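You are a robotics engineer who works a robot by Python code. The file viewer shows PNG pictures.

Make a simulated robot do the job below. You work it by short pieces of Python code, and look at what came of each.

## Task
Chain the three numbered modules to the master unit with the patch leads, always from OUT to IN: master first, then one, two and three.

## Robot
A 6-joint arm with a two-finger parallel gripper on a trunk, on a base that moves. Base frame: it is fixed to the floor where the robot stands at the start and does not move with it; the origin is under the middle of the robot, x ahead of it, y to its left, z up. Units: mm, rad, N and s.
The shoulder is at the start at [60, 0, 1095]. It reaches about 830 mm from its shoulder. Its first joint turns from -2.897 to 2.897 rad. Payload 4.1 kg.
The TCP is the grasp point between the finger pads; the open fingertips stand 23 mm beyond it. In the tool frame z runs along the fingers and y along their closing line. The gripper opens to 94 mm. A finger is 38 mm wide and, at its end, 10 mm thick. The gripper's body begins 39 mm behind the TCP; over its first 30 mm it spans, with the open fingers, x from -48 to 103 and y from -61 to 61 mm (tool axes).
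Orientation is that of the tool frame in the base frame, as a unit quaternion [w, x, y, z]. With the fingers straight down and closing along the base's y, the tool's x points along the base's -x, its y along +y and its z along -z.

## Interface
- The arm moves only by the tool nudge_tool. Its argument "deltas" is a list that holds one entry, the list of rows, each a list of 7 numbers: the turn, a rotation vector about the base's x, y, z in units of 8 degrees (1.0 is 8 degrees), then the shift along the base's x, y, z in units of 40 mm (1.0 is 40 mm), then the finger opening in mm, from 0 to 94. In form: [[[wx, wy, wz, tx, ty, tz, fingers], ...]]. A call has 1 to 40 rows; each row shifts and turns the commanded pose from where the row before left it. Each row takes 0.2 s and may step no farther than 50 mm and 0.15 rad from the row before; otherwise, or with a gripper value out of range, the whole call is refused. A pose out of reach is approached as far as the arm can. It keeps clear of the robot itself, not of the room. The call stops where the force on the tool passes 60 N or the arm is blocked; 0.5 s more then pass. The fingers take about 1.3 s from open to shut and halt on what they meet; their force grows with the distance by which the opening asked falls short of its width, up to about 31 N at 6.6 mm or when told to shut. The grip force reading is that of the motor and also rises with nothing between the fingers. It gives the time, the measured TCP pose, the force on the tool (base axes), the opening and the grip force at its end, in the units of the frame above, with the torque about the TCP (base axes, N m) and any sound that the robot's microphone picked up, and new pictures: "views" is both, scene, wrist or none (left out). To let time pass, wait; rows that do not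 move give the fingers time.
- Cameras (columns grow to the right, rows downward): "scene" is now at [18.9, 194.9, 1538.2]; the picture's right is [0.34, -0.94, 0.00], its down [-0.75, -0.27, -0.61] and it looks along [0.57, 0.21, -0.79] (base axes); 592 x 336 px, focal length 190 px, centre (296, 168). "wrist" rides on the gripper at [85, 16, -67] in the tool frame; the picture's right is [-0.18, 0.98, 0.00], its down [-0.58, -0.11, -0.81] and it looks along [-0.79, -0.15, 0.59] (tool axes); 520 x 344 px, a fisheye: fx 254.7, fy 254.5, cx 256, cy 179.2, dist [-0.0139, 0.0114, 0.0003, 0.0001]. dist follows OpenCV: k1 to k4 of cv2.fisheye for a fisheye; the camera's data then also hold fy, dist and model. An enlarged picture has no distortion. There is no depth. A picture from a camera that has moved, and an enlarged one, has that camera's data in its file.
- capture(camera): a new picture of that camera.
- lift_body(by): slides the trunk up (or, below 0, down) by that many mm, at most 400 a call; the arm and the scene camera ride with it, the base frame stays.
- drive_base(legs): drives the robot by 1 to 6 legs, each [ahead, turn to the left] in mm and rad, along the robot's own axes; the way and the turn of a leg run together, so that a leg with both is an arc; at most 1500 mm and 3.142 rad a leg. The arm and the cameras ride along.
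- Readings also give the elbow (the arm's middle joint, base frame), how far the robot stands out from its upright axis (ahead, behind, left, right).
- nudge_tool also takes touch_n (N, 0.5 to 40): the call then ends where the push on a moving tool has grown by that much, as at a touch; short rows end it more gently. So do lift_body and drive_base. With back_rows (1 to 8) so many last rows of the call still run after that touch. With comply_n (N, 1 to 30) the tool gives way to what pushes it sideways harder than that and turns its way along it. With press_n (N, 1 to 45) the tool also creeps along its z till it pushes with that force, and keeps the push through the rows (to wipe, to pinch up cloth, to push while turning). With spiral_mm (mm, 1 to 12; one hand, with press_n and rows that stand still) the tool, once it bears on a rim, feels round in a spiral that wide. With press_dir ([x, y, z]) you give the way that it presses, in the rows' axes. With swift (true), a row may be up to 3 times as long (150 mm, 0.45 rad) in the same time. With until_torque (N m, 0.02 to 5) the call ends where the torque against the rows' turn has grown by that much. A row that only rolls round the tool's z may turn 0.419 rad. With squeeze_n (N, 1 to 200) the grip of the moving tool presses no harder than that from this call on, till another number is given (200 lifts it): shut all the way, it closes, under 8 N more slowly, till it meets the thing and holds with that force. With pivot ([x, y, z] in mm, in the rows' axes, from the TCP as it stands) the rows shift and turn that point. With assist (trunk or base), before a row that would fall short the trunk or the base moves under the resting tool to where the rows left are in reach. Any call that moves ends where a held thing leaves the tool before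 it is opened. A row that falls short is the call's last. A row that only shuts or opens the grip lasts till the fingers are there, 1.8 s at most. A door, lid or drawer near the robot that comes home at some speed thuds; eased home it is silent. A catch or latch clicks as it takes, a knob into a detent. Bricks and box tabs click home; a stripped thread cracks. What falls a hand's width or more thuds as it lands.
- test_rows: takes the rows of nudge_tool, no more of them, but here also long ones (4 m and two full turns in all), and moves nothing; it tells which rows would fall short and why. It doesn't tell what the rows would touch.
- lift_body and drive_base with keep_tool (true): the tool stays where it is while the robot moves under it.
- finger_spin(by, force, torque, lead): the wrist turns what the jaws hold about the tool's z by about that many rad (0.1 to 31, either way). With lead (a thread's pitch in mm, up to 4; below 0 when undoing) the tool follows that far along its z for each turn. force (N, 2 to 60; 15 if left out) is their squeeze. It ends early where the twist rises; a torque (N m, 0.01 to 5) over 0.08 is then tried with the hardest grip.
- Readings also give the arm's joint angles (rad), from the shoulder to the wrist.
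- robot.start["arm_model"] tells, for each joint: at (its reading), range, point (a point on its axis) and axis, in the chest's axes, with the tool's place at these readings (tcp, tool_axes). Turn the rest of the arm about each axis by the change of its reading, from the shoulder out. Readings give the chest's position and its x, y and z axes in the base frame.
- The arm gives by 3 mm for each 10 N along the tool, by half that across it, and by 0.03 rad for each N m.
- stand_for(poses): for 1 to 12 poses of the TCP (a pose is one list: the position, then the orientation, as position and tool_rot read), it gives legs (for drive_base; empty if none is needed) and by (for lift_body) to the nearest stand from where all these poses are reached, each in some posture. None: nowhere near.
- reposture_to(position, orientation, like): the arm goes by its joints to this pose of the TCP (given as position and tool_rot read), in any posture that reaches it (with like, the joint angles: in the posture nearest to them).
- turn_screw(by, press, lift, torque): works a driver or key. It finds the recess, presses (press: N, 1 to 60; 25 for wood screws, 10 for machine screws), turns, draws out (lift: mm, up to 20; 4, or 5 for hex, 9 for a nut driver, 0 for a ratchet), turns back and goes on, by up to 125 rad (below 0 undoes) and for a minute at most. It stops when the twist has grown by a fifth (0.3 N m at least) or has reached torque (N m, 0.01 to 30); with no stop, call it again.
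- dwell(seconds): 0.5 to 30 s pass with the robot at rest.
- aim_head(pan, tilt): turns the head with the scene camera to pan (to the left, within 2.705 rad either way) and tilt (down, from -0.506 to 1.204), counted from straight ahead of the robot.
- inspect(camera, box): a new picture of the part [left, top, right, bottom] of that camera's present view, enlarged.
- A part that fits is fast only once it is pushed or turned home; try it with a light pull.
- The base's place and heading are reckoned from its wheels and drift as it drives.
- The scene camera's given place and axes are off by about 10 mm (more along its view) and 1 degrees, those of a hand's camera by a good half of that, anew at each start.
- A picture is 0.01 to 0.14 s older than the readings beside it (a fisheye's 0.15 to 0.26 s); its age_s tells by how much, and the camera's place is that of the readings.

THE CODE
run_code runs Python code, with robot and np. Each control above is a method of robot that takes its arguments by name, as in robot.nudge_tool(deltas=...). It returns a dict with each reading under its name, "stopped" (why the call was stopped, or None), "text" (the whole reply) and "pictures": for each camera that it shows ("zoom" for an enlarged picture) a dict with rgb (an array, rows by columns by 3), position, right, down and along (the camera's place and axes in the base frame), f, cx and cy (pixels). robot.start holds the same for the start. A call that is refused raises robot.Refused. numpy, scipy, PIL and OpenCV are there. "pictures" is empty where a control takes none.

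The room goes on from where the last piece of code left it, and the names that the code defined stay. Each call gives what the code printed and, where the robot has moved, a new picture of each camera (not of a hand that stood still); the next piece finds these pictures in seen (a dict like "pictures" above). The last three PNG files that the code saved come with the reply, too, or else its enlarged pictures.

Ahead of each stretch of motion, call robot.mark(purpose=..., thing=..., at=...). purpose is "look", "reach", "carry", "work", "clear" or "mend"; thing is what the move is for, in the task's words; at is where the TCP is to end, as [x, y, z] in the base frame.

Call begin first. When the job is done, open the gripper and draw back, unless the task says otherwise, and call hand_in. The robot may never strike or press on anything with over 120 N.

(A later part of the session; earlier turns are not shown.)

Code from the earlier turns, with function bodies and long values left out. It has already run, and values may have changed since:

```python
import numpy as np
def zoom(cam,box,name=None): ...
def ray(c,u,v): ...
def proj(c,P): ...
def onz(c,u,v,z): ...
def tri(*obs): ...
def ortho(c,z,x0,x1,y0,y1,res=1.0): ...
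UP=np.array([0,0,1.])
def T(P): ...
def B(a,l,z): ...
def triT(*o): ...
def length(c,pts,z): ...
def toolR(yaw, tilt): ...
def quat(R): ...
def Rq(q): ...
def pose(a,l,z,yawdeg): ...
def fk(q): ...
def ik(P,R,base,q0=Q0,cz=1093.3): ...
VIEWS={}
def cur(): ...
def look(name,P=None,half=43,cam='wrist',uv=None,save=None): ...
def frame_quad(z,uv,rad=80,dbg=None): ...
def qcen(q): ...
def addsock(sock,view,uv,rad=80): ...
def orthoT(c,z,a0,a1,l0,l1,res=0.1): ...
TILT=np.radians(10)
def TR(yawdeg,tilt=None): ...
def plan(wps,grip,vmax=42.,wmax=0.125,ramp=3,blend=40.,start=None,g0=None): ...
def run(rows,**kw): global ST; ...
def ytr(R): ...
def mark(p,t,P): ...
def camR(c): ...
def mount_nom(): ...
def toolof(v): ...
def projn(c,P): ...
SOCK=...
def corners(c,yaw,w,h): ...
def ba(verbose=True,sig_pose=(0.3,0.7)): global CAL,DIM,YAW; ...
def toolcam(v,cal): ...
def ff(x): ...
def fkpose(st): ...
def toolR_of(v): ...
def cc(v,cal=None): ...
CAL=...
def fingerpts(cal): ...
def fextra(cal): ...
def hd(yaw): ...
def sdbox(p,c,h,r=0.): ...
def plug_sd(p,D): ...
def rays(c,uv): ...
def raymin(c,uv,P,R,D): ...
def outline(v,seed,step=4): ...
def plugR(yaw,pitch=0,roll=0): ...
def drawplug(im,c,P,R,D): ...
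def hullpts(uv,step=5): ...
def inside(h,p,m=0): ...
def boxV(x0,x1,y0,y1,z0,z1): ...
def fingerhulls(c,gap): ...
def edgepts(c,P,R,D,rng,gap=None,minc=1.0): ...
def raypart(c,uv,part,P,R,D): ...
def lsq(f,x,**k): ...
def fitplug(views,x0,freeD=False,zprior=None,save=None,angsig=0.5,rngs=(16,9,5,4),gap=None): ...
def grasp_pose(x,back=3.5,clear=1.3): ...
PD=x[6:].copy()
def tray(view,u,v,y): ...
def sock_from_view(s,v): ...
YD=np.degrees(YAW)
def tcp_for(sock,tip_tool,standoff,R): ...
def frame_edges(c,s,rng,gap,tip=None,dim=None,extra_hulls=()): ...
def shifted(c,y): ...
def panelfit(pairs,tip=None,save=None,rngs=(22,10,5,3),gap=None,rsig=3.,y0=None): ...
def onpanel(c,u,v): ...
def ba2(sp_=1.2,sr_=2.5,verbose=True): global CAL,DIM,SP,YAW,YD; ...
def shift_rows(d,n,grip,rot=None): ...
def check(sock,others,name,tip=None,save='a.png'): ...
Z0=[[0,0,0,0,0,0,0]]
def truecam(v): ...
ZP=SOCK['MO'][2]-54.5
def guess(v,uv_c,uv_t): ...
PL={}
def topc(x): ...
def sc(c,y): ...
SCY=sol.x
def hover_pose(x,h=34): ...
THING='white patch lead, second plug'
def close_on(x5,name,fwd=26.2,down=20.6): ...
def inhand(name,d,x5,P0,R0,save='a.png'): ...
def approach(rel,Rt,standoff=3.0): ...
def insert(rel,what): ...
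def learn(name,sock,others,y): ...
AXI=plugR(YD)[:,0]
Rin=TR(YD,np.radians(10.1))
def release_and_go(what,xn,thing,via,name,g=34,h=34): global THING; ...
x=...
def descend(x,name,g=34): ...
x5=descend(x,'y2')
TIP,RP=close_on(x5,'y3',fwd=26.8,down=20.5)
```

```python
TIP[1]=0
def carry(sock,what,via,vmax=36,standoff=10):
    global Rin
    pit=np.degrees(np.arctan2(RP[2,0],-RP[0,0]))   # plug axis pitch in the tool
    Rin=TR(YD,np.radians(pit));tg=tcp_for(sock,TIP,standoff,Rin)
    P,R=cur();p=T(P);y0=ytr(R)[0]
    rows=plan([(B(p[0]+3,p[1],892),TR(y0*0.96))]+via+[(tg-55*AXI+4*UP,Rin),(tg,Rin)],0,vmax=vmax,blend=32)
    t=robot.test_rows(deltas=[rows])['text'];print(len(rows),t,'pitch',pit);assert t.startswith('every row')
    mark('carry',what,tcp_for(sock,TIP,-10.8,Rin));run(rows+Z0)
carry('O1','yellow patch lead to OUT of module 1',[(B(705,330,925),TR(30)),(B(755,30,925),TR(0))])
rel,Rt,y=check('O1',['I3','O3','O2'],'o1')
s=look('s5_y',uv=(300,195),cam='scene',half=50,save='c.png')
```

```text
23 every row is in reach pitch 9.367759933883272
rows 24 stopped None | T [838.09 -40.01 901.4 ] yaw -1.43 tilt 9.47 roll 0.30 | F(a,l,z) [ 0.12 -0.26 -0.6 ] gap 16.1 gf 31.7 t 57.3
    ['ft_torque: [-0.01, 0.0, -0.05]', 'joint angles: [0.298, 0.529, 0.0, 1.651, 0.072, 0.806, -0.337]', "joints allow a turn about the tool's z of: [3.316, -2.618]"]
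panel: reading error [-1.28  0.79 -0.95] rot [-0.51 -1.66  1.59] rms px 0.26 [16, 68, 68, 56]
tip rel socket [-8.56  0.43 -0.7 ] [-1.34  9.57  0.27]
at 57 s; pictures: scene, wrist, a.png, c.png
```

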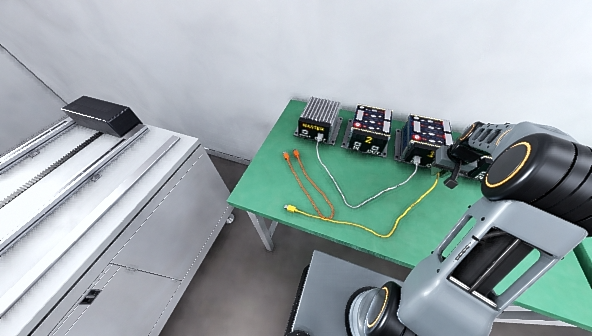

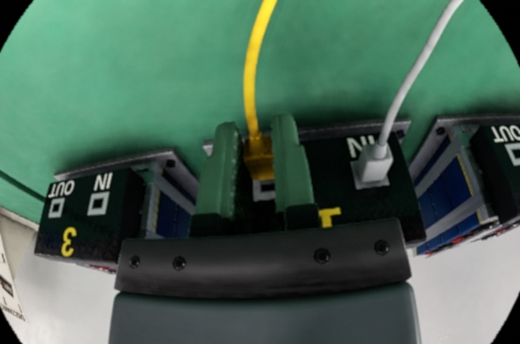

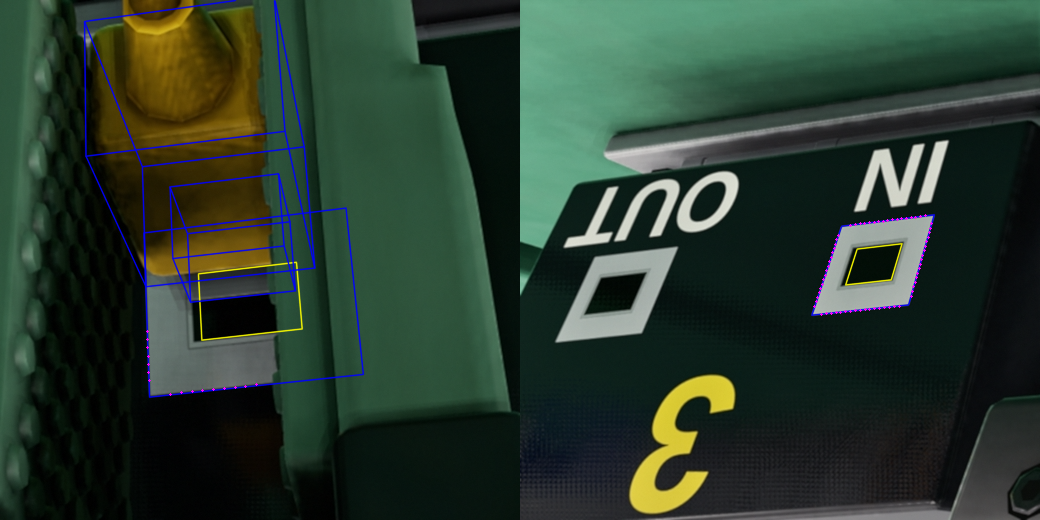

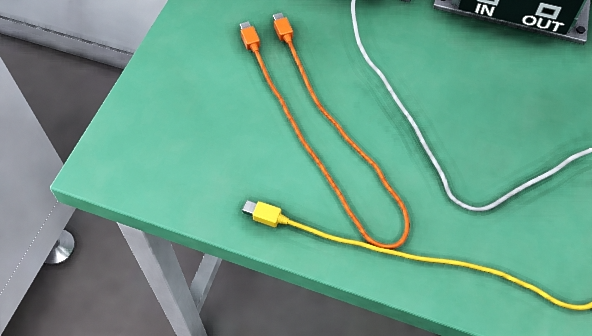

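```python
Rin=Rt.copy()
approach(rel,Rt,3.5)
rel,Rt,y=check('O1',['I3','O3','O2'],'o2')
look('o2_I1',P=B(*SOCK['I1'])-10*AXI,save='b.png')
```

```text
move [ 5.07 -0.36  0.7 ] rot deg [0. 0. 0.]
rows 5 stopped None | T [839.48 -39.13 901.9 ] yaw -1.43 tilt 9.47 roll 0.30 | F(a,l,z) [-0.07  0.67 -0.9 ] gap 16.1 gf 31.3 t 58.4
    ['mean force: [0.25, 0.5, -0.27]', 'ft_torque: [0.01, 0.02, -0.04]', 'joint angles: [0.297, 0.538, 0.0, 1.63, 0.07, 0.817, -0.333]', "joints allow a turn about the tool's z of: [3.316, -2.618]"]
panel: reading error [ 1.98 -0.42 -0.64] rot [-0.08 -1.9   1.78] rms px 0.23 [9, 68, 68, 47]
tip rel socket [-3.91  0.11  0.12] [-1.32  9.58  0.3 ]
at 58 s; pictures: scene, wrist, a.png, b.png
```

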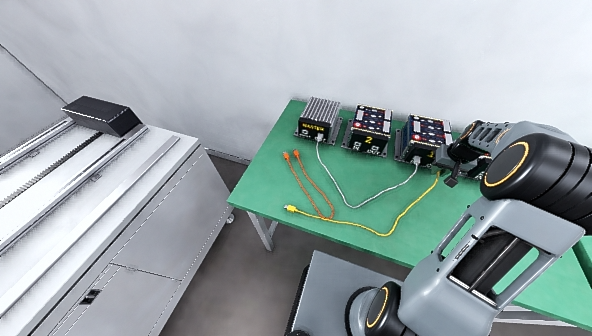

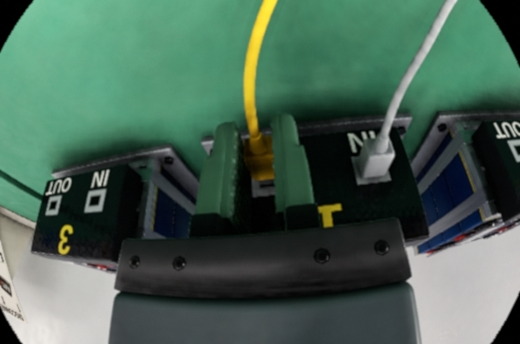

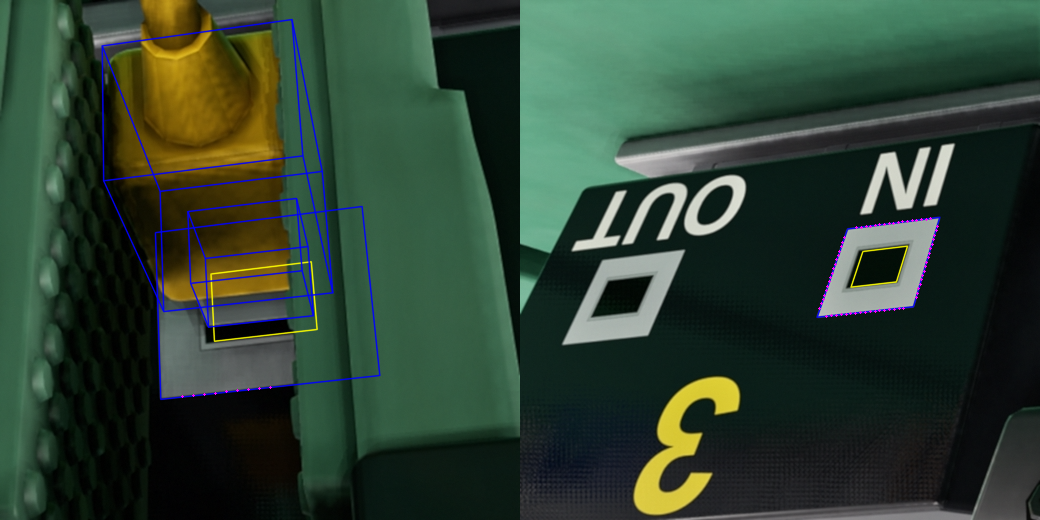

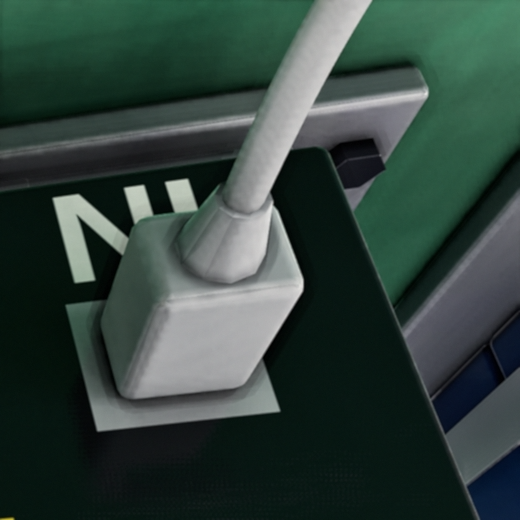

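```python
def insert(rel,what):
    P,R=cur();mark('work',what,P+(11-rel[0])*AXI)
    LAT=plugR(YD)[:,1];v=B(*rel)
    corr=-(v@LAT)*LAT*0.8-rel[2]*UP
    tot=11-v@AXI+3.8;n=int(np.ceil(tot/2.3));step=AXI*tot/n
    rows=[[0,0,0,*map(float,(step*(0.3 if rel[0]>-3 else 1)+corr)/40),0]]+[[0,0,0,*map(float,step/40),0]]*(n if rel[0]>-3 else n-1)+Z0*2
    run(rows,touch_n=16)
insert(rel,'yellow patch lead into OUT of module 1')
rel,Rt,y=check('O1',['I3','O3','O2'],'o3')
```

```text
rows 11 stopped None | T [855.96 -40.39 901.4 ] yaw -1.10 tilt 8.75 roll 0.16 | F(a,l,z) [-9.99  2.39 -1.  ] gap 16.1 gf 30.6 t 60.8
    ['mean force: [-9.78, -1.08, -1.21]', 'ft_torque: [-0.05, 0.23, 0.07]', 'joint angles: [0.288, 0.59, 0.0, 1.545, 0.059, 0.862, -0.319]', "joints allow a turn about the tool's z of: [3.316, -2.618]", 'heard: snap']
panel: reading error [ 1.03 -0.13 -0.31] rot [ 1.3  -0.7   0.17] rms px 0.22 [9, 68, 68, 27]
tip rel socket [11.34 -0.72 -0.57] [-1.09  8.79  0.23]
at 61 s; pictures: scene, wrist, a.png
```

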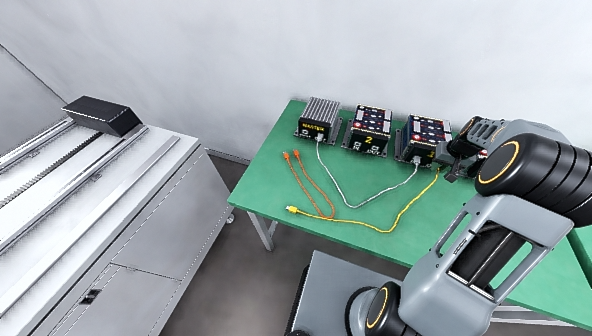

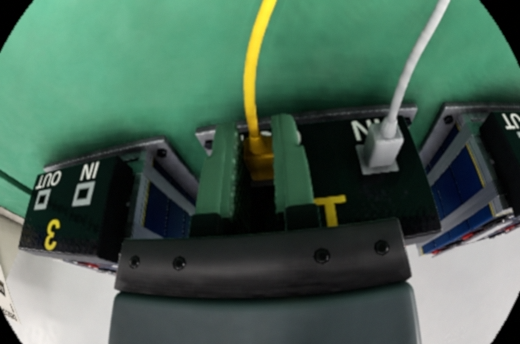

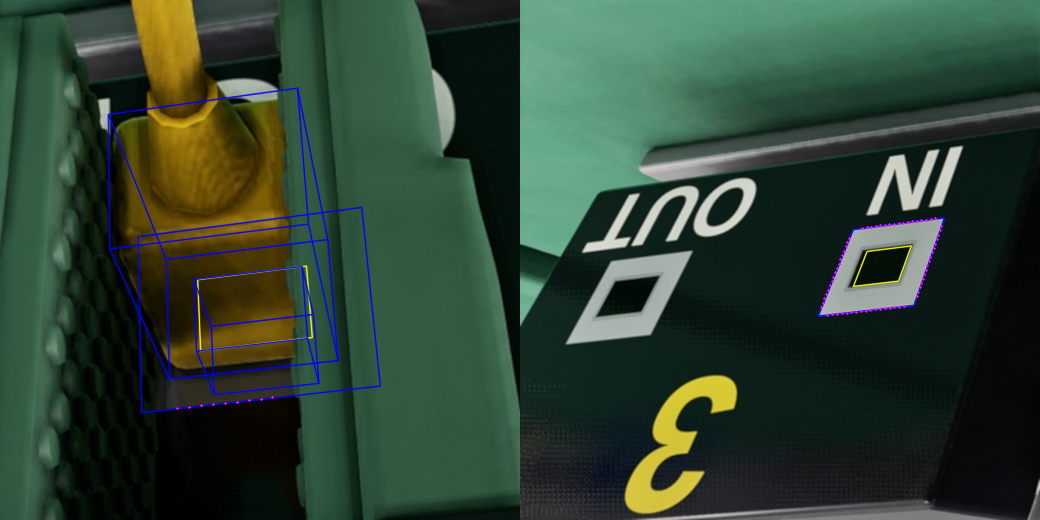

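```python
run(shift_rows(-5.2*AXI,3,0)+Z0*3,touch_n=15)
rel,Rt,y=check('O1',['I3','O3','O2'],'o4')
s=look('s6_y',uv=(296,210),cam='scene',half=22,save='c.png')
```

```text
rows 6 stopped None | T [855.86 -40.36 901.  ] yaw -1.10 tilt 9.56 roll 0.14 | F(a,l,z) [ 1.27  1.13 -0.5 ] gap 16.1 gf 31.2 t 62.2
    ['mean force: [1.82, 1.52, -0.14]', 'ft_torque: [0.01, 0.02, 0.01]', 'joint angles: [0.288, 0.581, 0.0, 1.562, 0.065, 0.84, -0.323]', "joints allow a turn about the tool's z of: [3.316, -2.618]"]
panel: reading error [ 1.06 -0.09 -0.34] rot [-0.53 -0.1  -1.06] rms px 0.26 [9, 68, 68, 23]
tip rel socket [11.55 -0.75 -0.49] [-1.16  9.57  0.11]
at 62 s; pictures: scene, wrist, a.png, c.png
```

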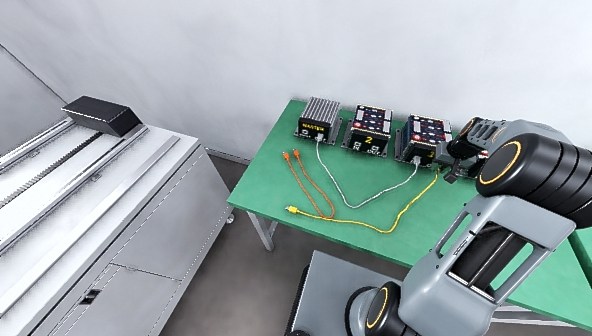

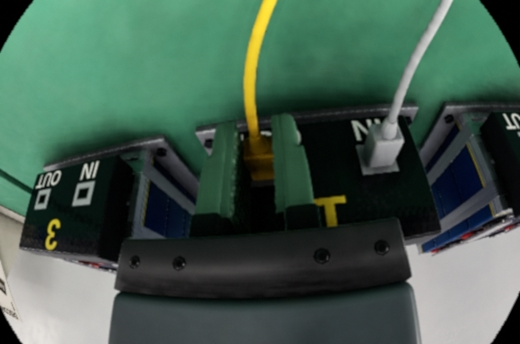

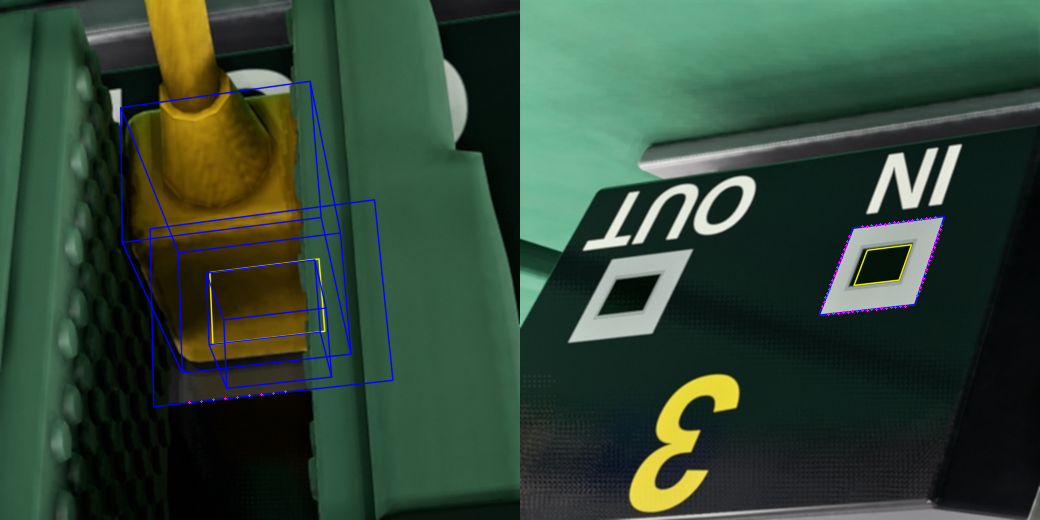

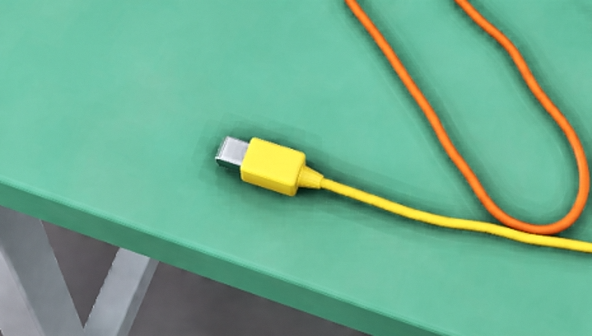

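```python
def scene_guess(view,uv_c,uv_t):
    c=sc(VIEWS[view],SCY);p=T(onz(c,*uv_c,ZP+7));t=T(onz(c,*uv_t,ZP+4.2));yaw=np.degrees(np.arctan2(t[1]-p[1],t[0]-p[0]));s=p+13.2*hd(yaw);s[2]=ZP;return np.r_[s,yaw]
xn=scene_guess('s6_y',(275,161),(221,148));print(xn)
b_=B(285,120,0);print(ik(B(*grasp_pose(xn)),TR(xn[3]),(230,203.3,0.336),cz=986))
x=release_and_go('yellow patch lead at module 1',xn,'yellow patch lead, second plug',[(B(690,190,945),TR(45))],'y4')
```

```text
[565.04 422.49 826.62  90.97]
(array([-0.88,  0.26,  0.  ,  2.28,  0.25,  0.48, -0.94]), np.float64(1.5554677334455685e-13))
18 every row is in reach
rows 1 stopped None | T [855.85 -39.82 900.6 ] yaw -1.10 tilt 9.67 roll 0.12 | F(a,l,z) [-0.49 -0.46 -0.8 ] gap 33.8 gf 0.0 t 63.6
    ['mean force: [0.64, 0.53, -0.01]', 'ft_torque: [0.0, -0.04, 0.01]', 'joint angles: [0.288, 0.578, 0.0, 1.569, 0.065, 0.836, -0.321]', "joints allow a turn about the tool's z of: [3.316, -2.618]"]
rows 19 stopped None | T [563.29 389.68 880.2 ] yaw 90.52 tilt 9.51 roll 0.16 | F(a,l,z) [-0.37  0.45 -0.3 ] gap 33.8 gf 0.0 t 67.8
    ['ft_torque: [0.02, 0.01, 0.0]', 'joint angles: [-0.866, 0.162, 0.0, 2.276, 0.206, 0.59, -0.897]', "joints allow a turn about the tool's z of: [3.84, -2.094]"]
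plug [564.88 422.64 825.65  89.74  -0.19   0.17] dims [26.46 17.12 14.05  2.26 10.76 11.38  8.38] rms 0.141 n 181 off [[-0.0, 0.0, -0.0]]
at 68 s; pictures: scene, wrist, b.png, a.png
```

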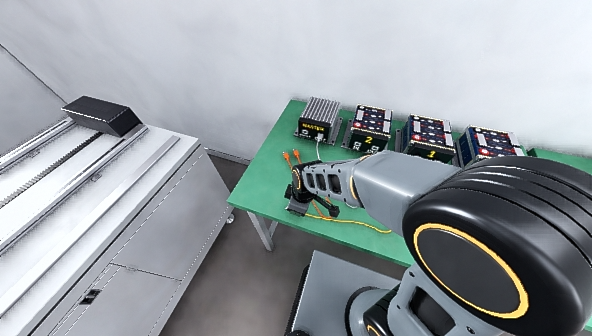

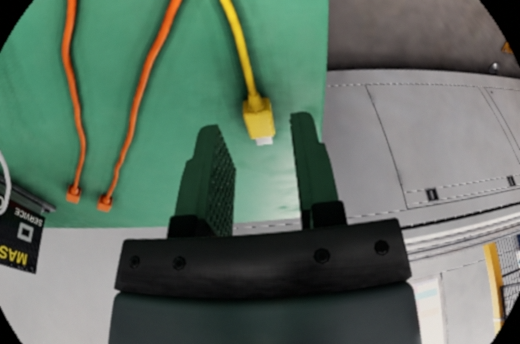

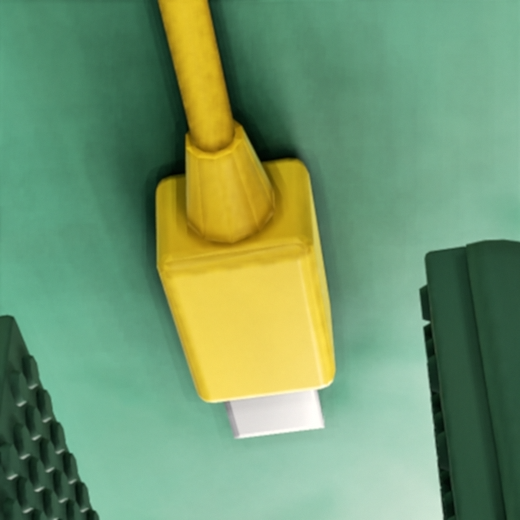

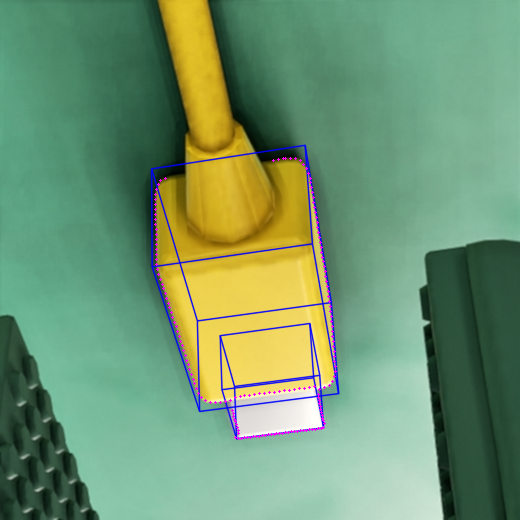

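```python
def descend(x,name,g=34):
    gp=grasp_pose(x,back=4.8,clear=0.3);mark('reach',THING,B(*gp))
    run(plan([(B(*gp),TR(x[3]))],g,vmax=12,ramp=1),touch_n=4)
    look(name,P=B(*(x[:3]-10*hd(x[3]))))
    x5=fitplug([name],x,save='a.png');P,R=cur();sh=R.T@(B(*x5[:3])-P)
    print('shoulder in tool',sh,'tcp above plug axis %.2f'%(P[2]-x5[2]),'fwd %.2f'%((x5[:2]-T(P)[:2])@hd(x5[3])[:2]),'yaw diff %.2f'%(x5[3]-ytr(R)[0]));return x5
x5=descend(x,'y5')
```

```text
rows 4 stopped None | T [565.06 394.79 845.8 ] yaw 90.02 tilt 10.12 roll -0.07 | F(a,l,z) [0.92 1.05 1.6 ] gap 33.8 gf 0.0 t 69.6
    ['ft_torque: [0.02, 0.02, -0.01]', 'joint angles: [-0.871, 0.264, 0.0, 2.283, 0.255, 0.475, -0.937]', "joints allow a turn about the tool's z of: [3.84, -2.094]"]
plug [565.   423.38 823.51  89.93  -0.43  -0.19] dims [26.46 17.12 14.05  2.26 10.76 11.38  8.38] rms 0.106 n 196 off [[-0.0, 0.0, -0.0]]
shoulder in tool [-24.23   0.08  26.97] tcp above plug axis 22.29 fwd 28.59 yaw diff -0.09
at 70 s; pictures: scene, wrist, a.png
```

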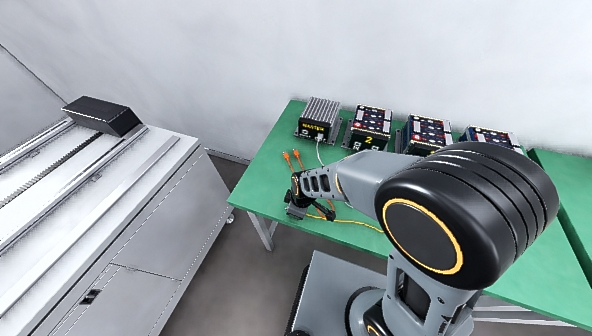

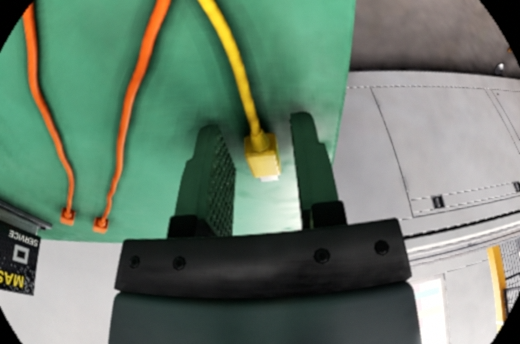

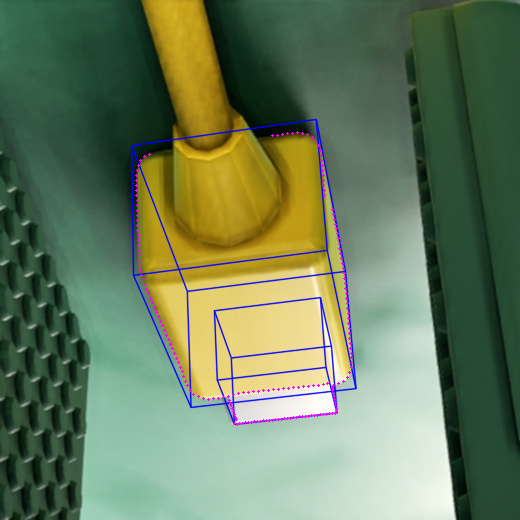

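```python
TIP,RP=close_on(x5,'y6',fwd=27.4,down=21.4)
```

```text
adjust [-0.09  1.19 -0.89]
rows 4 stopped None | T [565.45 395.28 846.4 ] yaw 90.03 tilt 10.06 roll 0.02 | F(a,l,z) [-1.02  0.7   4.2 ] gap 16.0 gf 31.1 t 71.0
    ['mean force: [-0.69, -0.57, 3.51]', 'ft_torque: [0.0, -0.01, -0.01]', 'joint angles: [-0.874, 0.264, 0.0, 2.281, 0.251, 0.476, -0.93]', "joints allow a turn about the tool's z of: [3.84, -2.094]"]
in hand: shoulder [-24.15   0.04  24.83] expected [-23.21  -0.01  25.88] rot [-0.09 -0.64 -1.71] tip [-34.76   0.36  26.6 ] n 65 rms 0.108
at 71 s; pictures: scene, wrist, b.png, a.png
```

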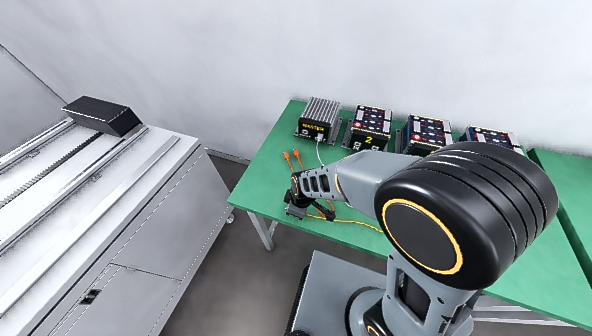

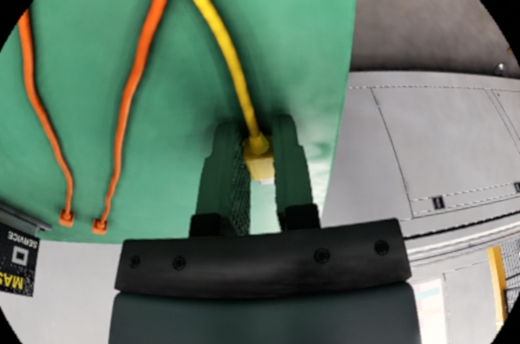

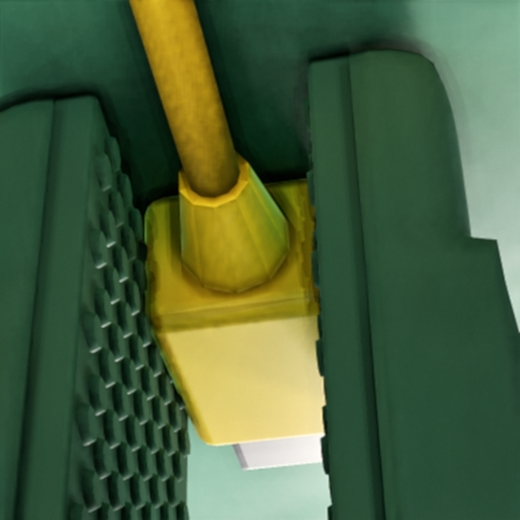

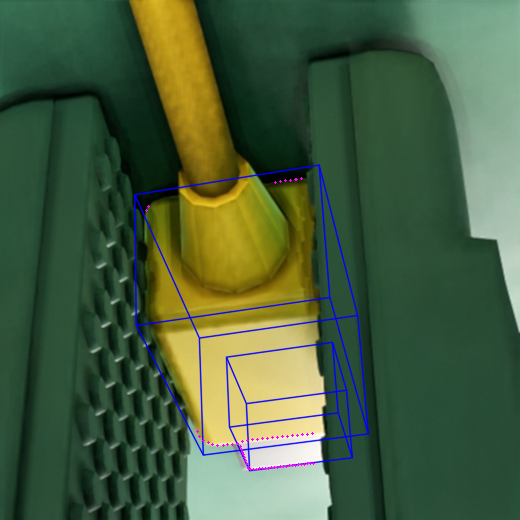

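```python
FW=np.array([-np.cos(TILT),0,np.sin(TILT)]);DN=np.array([np.sin(TILT),0,np.cos(TILT)])
def tip_from_corner(view,uv,down):
    o,d=ray(toolcam(VIEWS[view],CAL),*uv);p=o+d*((down-PD[6]/2)-o@DN)/(d@DN);t=p+DN*PD[6]/2;print('corner y',p[1].round(2),'tip',t);t[1]=0;return t
tip_from_corner('g1',(271,479),19.3);tip_from_corner('w4',(273,463),19.9);tip_from_corner('y3',(261,460),19.1)
TIP=tip_from_corner('y6',(246,469),19.2);RP=toolR(0,np.radians(10.0)).T
carry('I2','yellow patch lead to IN of module 2',[(B(680,290,915),TR(30))],vmax=32)
rel,Rt,y=check('I2',['O2','MS'],'j1')
look('j1_MO',P=B(*SOCK['MO'])-10*AXI,save='b.png')
```

```text
corner y -5.64 tip [-30.75  -5.64  25.02]
corner y -5.5 tip [-31.05  -5.5   25.68]
corner y -5.82 tip [-33.09  -5.82  25.23]
corner y -5.34 tip [-32.6   -5.34  25.24]
18 every row is in reach pitch 10.0
rows 19 stopped None | T [842.54 251.11 898.5 ] yaw -0.86 tilt 10.37 roll 0.10 | F(a,l,z) [ 0.18 -0.39 -0.5 ] gap 16.0 gf 31.0 t 75.2
    ['ft_torque: [0.02, -0.01, -0.03]', 'joint angles: [-0.307, 0.531, 0.0, 1.655, -0.075, 0.784, 0.356]', "joints allow a turn about the tool's z of: [2.618, -3.316]"]
panel: reading error [ 0.84 -0.87  0.06] rot [-0.78  0.06 -1.3 ] rms px 0.09 [10, 68, 53]
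tip rel socket [-8.36  1.91 -1.85] [-0.93 10.37  0.05]
at 75 s; pictures: scene, wrist, a.png, b.png
```

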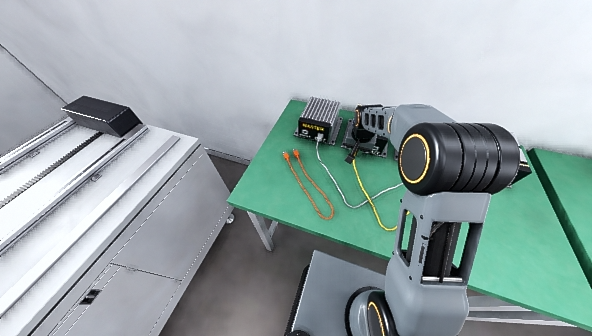

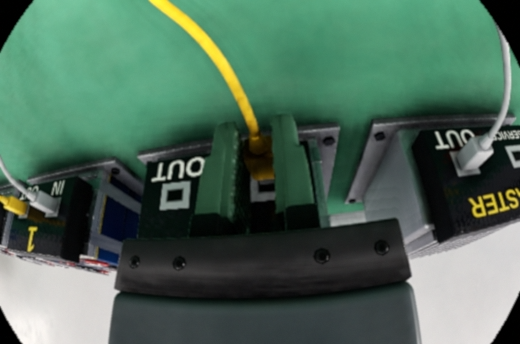

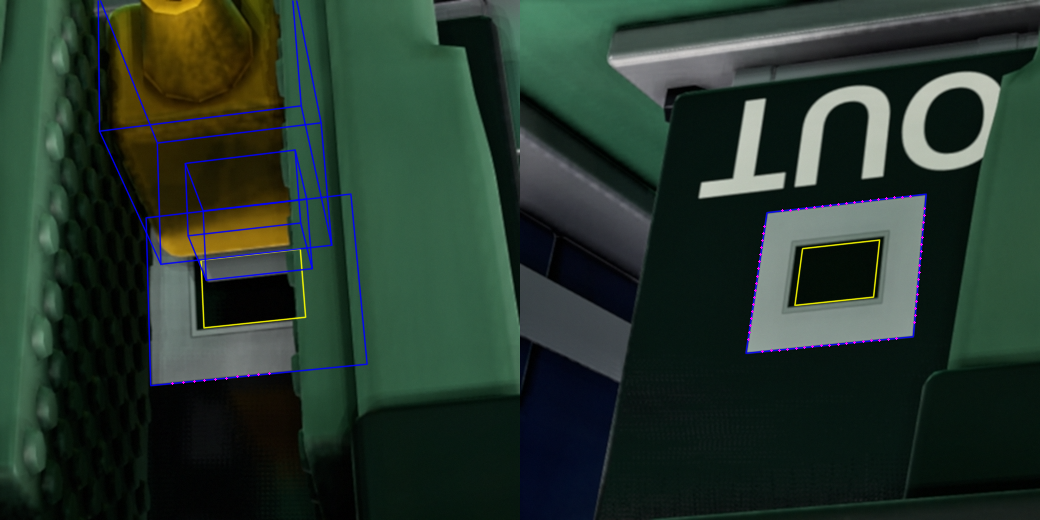

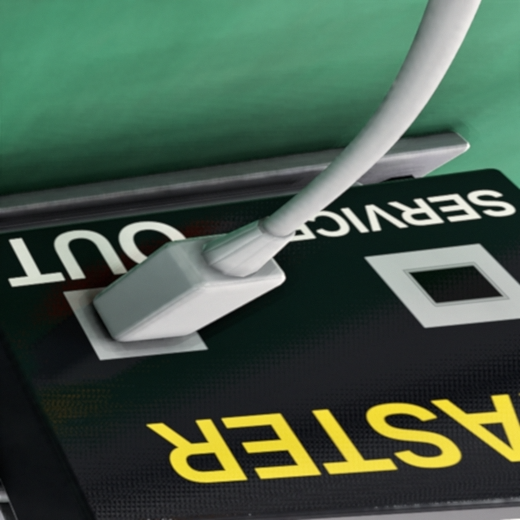

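```python
Rin=Rt.copy();approach(rel,Rt,3.5)
rel,Rt,y=check('I2',['O2','MS'],'j2')
```

```text
move [ 4.86 -1.85  1.85] rot deg [0. 0. 0.]
rows 5 stopped None | T [847.29 249.26 900.5 ] yaw -0.86 tilt 10.37 roll 0.10 | F(a,l,z) [1.11 0.12 0.3 ] gap 16.0 gf 30.9 t 76.3
    ['mean force: [-0.13, -0.39, -0.29]', 'ft_torque: [0.0, -0.02, 0.0]', 'joint angles: [-0.302, 0.541, 0.0, 1.632, -0.073, 0.798, 0.347]', "joints allow a turn about the tool's z of: [2.618, -3.316]"]
panel: reading error [ 0.7  -0.06  0.11] rot [-0.92  0.1  -0.52] rms px 0.17 [10, 68, 47]
tip rel socket [-3.75  0.9   0.2 ] [-0.89 10.37  0.04]
at 76 s; pictures: scene, wrist, a.png
```

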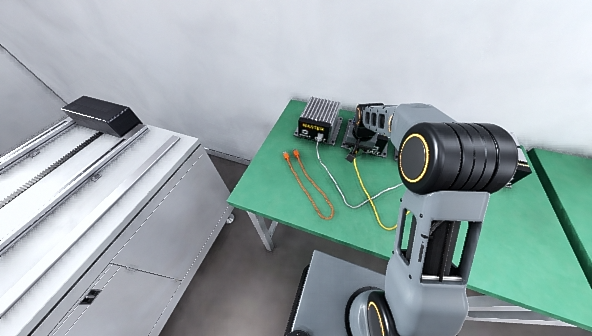

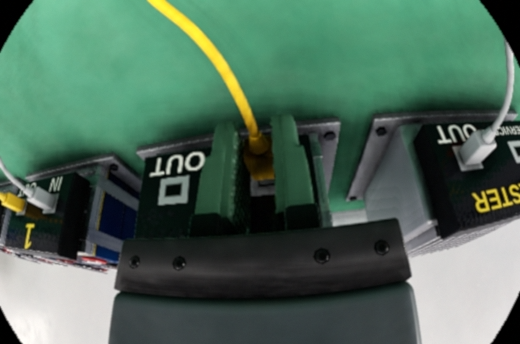

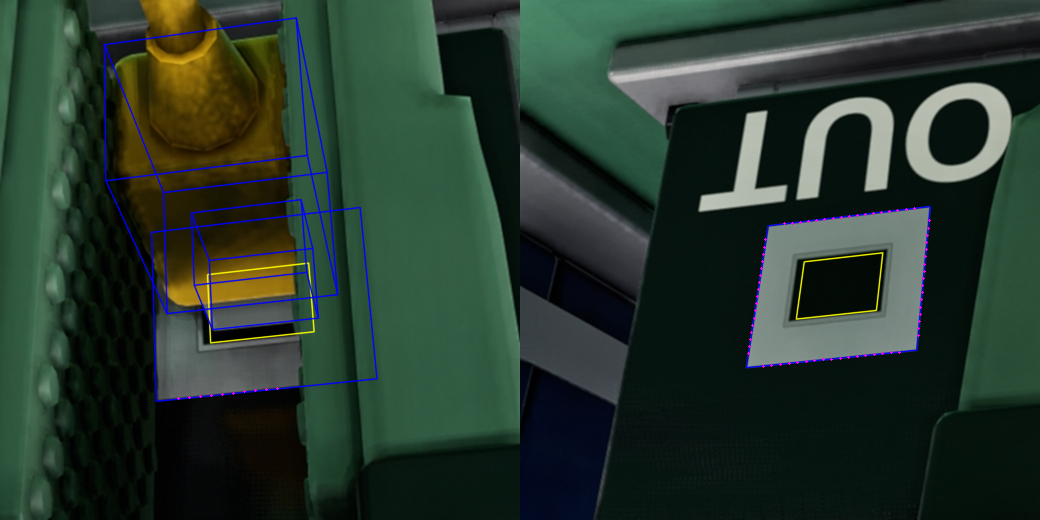

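```python
insert(rel+np.array([0,0.5,0]),'yellow patch lead into IN of module 2')
rel,Rt,y=check('I2',['O2','MS'],'j3')
```

```text
rows 11 stopped None | T [861.74 246.83 900.8 ] yaw -0.75 tilt 9.90 roll 0.05 | F(a,l,z) [-8.06  0.4   0.3 ] gap 16.0 gf 31.0 t 78.7
    ['mean force: [-8.99, -2.59, 0.53]', 'ft_torque: [-0.07, 0.13, 0.02]', 'joint angles: [-0.29, 0.585, 0.0, 1.559, -0.065, 0.834, 0.328]', "joints allow a turn about the tool's z of: [2.618, -3.316]", 'heard: snap']
panel: reading error [ 0.46  1.26 -0.12] rot [-1.26  0.29 -1.88] rms px 0.05 [9, 68, 26]
tip rel socket [10.3  -0.21 -0.03] [-0.86  9.89 -0.02]
at 79 s; pictures: scene, wrist, a.png
```

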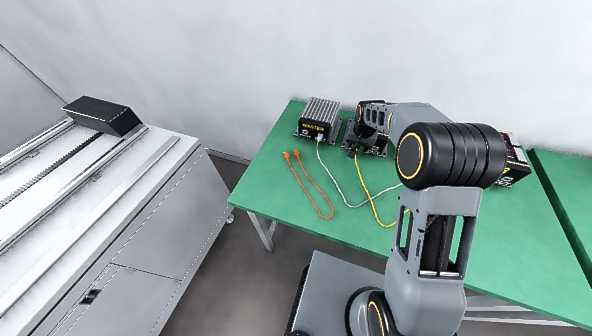

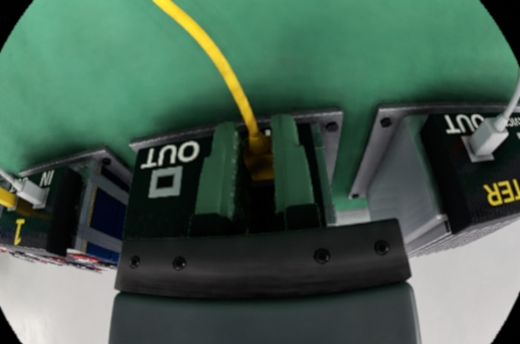

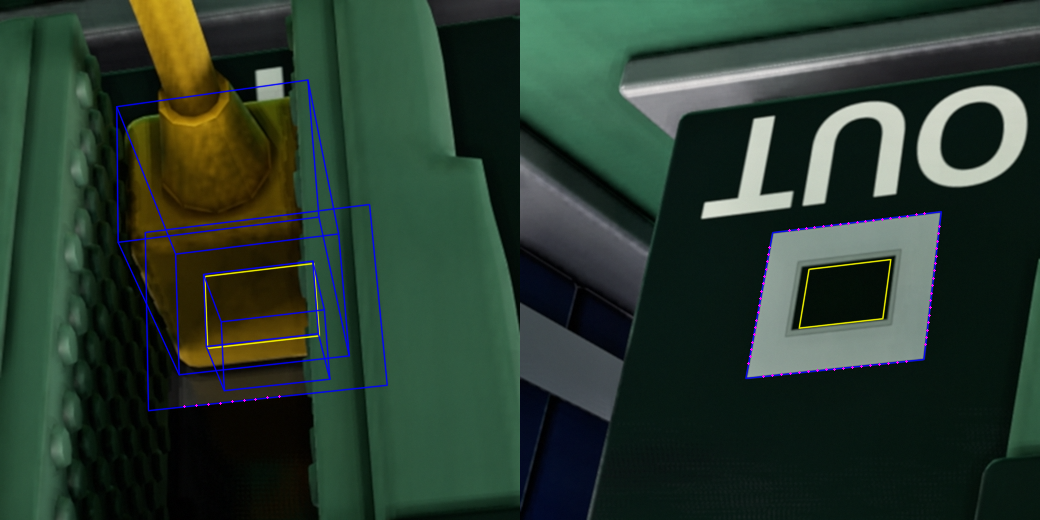

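```python
run(shift_rows(-5.3*AXI,3,0)+Z0*3,touch_n=15)
rel,Rt,y=check('I2',['O2','MS'],'j4')
s=look('s7_o',uv=(302,158),cam='scene',half=24,save='c.png')
c=toolcam(VIEWS['j4_O2']['full'],CAL)
for uv in((122,240),(400,220),(115,290),(411,277)):
    o,d=ray(c,*uv);print(o+d*(-39-o[2])/d[2])
c=sc(s,SCY)
for k in('oA','oB'):print(k,projn(c,topc(PL[k])))
```

```text
rows 6 stopped None | T [861.61 246.77 900.4 ] yaw -0.86 tilt 10.60 roll 0.06 | F(a,l,z) [ 2.39  0.72 -0.8 ] gap 16.0 gf 31.5 t 80.1
    ['mean force: [1.71, 2.0, -0.58]', 'ft_torque: [-0.02, -0.02, 0.1]', 'joint angles: [-0.291, 0.576, 0.0, 1.573, -0.068, 0.819, 0.332]', "joints allow a turn about the tool's z of: [2.618, -3.316]"]
panel: reading error [0.43 1.34 0.02] rot [ 0.27  3.03 -0.03] rms px 0.16 [9, 68, 26]
tip rel socket [10.33 -0.17  0.04] [-0.86 10.43  0.07]
[ 23.98 -49.82 -39.  ]
[ 22.47  49.42 -39.  ]
[ -91.51 -151.42  -39.  ]
[-85.32  95.75 -39.  ]
oA [183.35 149.75]
oB [253.72 132.09]
at 80 s; pictures: scene, wrist, a.png, c.png
```

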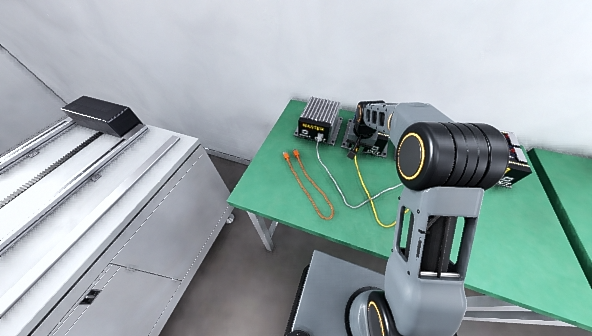

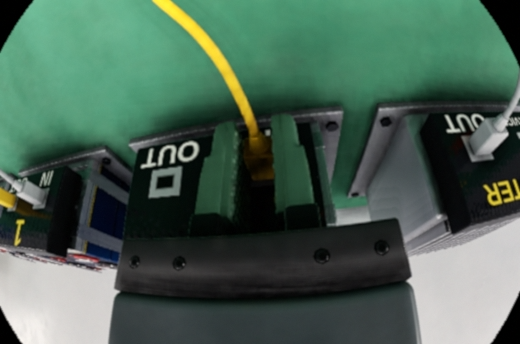

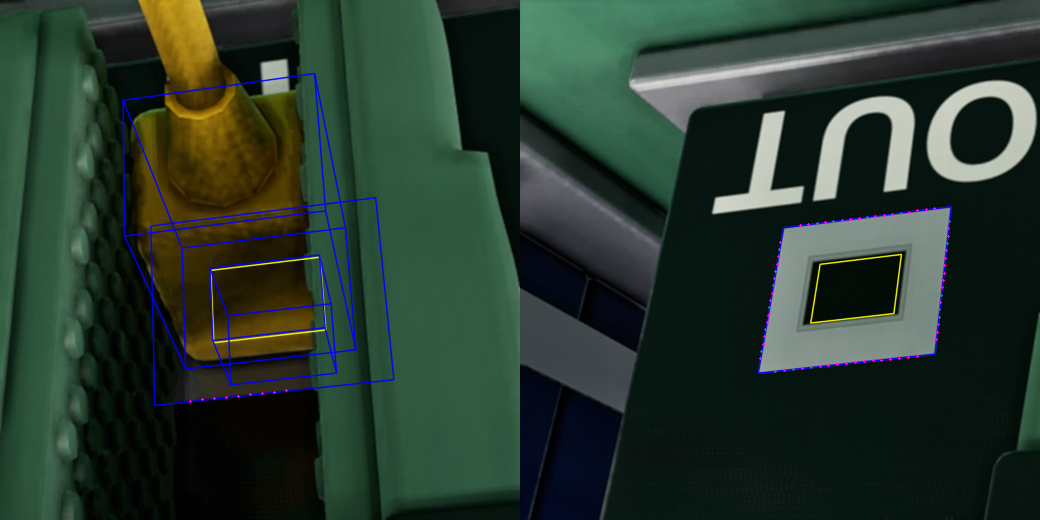

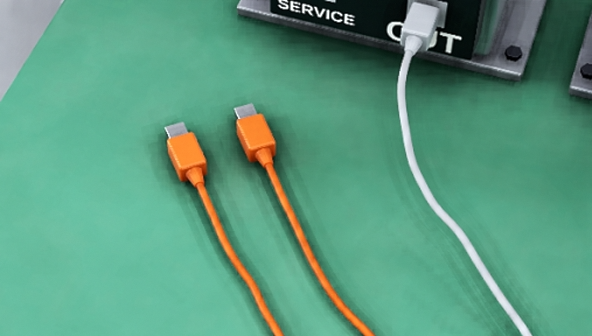

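```python
xn=scene_guess('s7_o',(254,131),(243,106));print(xn,PL['oB'][:4])
xn=(xn+PL['oB'][:4])/2
x=release_and_go('yellow patch lead at module 2',xn,'orange patch lead, first plug',[(B(785,385,940),TR(25))],'r1')
```

```text
[820.31 488.33 826.62  34.82] [818.96 488.71 826.69  37.71]
11 every row is in reach
rows 1 stopped None | T [859.94 248.02 901.3 ] yaw -0.88 tilt 9.98 roll -0.18 | F(a,l,z) [-0.18  0.39  0.1 ] gap 34.0 gf 0.2 t 81.1
    ['mean force: [0.61, 0.86, -0.05]', 'ft_torque: [0.0, 0.01, -0.02]', 'joint angles: [-0.291, 0.578, 0.0, 1.569, -0.068, 0.829, 0.33]', "joints allow a turn about the tool's z of: [2.618, -3.316]"]
rows 12 stopped None | T [789.22 469.38 879.4 ] yaw 36.13 tilt 9.60 roll -0.32 | F(a,l,z) [-0.37 -0.72 -0.4 ] gap 34.0 gf 0.1 t 83.8
    ['ft_torque: [0.02, -0.03, -0.02]', 'joint angles: [-0.698, 0.723, 0.0, 1.389, -0.017, 0.864, 0.059]', "joints allow a turn about the tool's z of: [2.967, -2.967]"]
plug [820.   488.37 826.23  37.11   0.1    0.21] dims [26.46 17.12 14.05  2.26 10.76 11.38  8.38] rms 0.106 n 180 off [[0.0, -0.0, 0.0]]
at 84 s; pictures: scene, wrist, b.png, a.png
```

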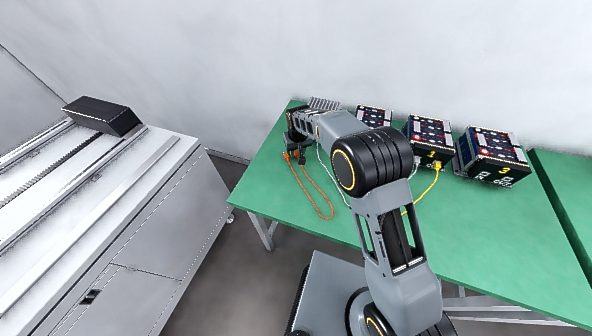

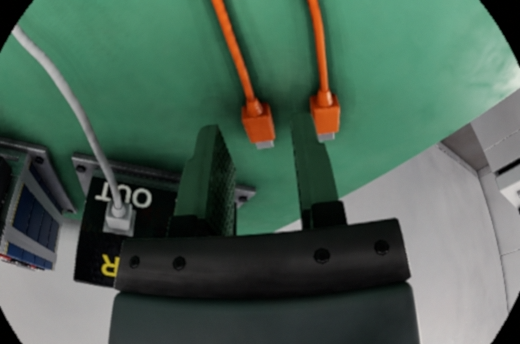

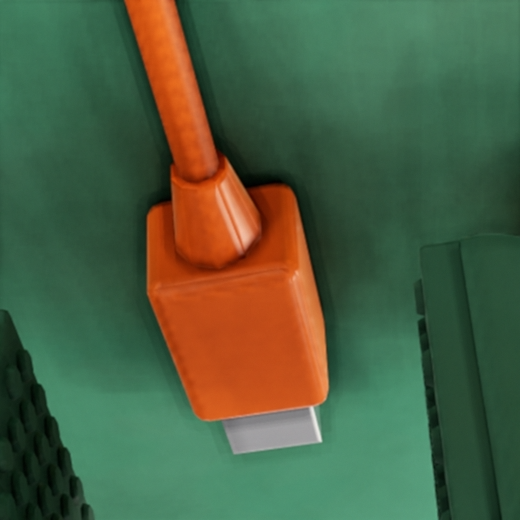

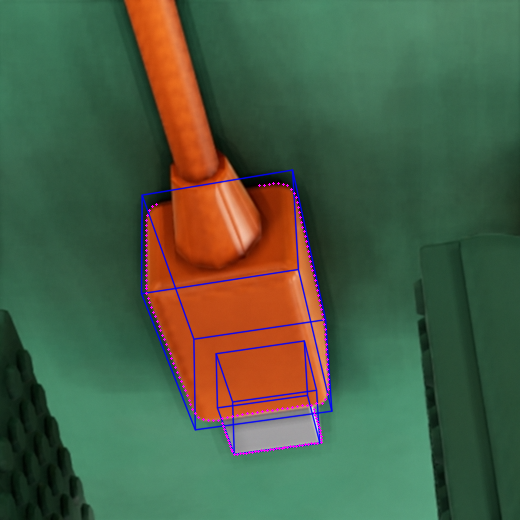

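```python
x5=descend(x,'r2')
```

```text
rows 4 stopped None | T [801.95 471.84 848.  ] yaw 37.18 tilt 10.06 roll -0.01 | F(a,l,z) [ 0.36  0.4  -0.7 ] gap 34.0 gf 0.0 t 85.6
    ['ft_torque: [-0.02, 0.01, 0.01]', 'joint angles: [-0.686, 0.798, 0.0, 1.36, -0.005, 0.808, 0.023]', "joints allow a turn about the tool's z of: [2.967, -2.967]"]
plug [822.16 488.93 825.03  37.61  -0.12   0.18] dims [26.46 17.12 14.05  2.26 10.76 11.38  8.38] rms 0.081 n 198 off [[0.0, 0.0, 0.0]]
shoulder in tool [-22.01   1.41  27.23] tcp above plug axis 22.97 fwd 26.44 yaw diff 0.43
at 86 s; pictures: scene, wrist, a.png
```

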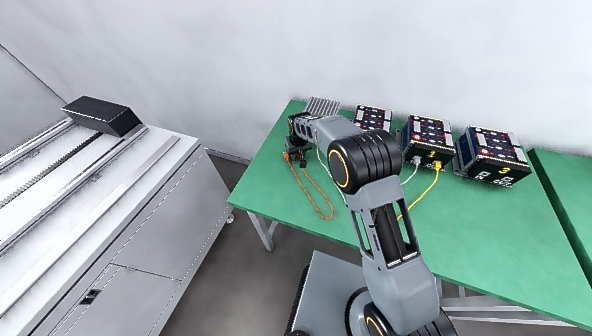

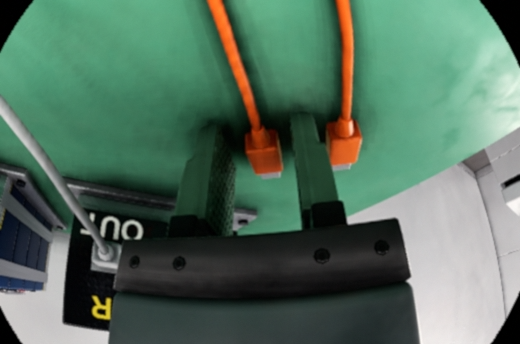

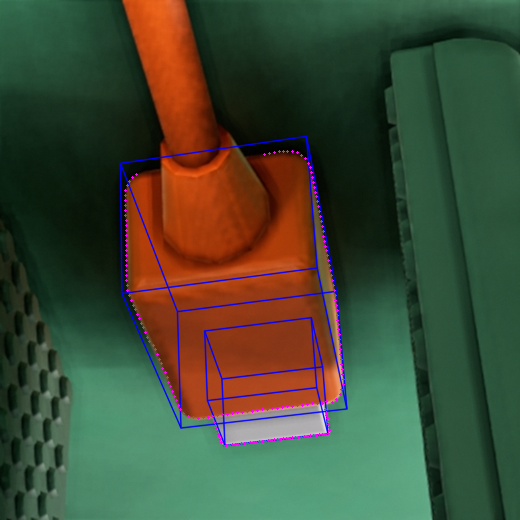

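```python
TIP,RP=close_on(x5,'r3',fwd=27.0,down=21.5)
print('down',TIP@DN)
```

```text
adjust [-1.18  0.62 -1.47]
rows 4 stopped None | T [799.3  472.17 845.9 ] yaw 37.08 tilt 10.07 roll -0.00 | F(a,l,z) [0.89 0.1  0.6 ] gap 15.8 gf 30.6 t 86.8
    ['mean force: [0.09, -0.28, 0.32]', 'ft_torque: [0.05, -0.02, 0.0]', 'joint angles: [-0.689, 0.801, 0.0, 1.36, -0.007, 0.803, 0.03]', "joints allow a turn about the tool's z of: [2.967, -2.967]"]
in hand: shoulder [-23.43  -0.45  24.69] expected [-22.83   0.21  25.89] rot [-0.03 -0.53  0.29] tip [-34.04  -0.51  26.48] n 64 rms 0.083
down 20.16228712427251
at 87 s; pictures: scene, wrist, b.png, a.png
```

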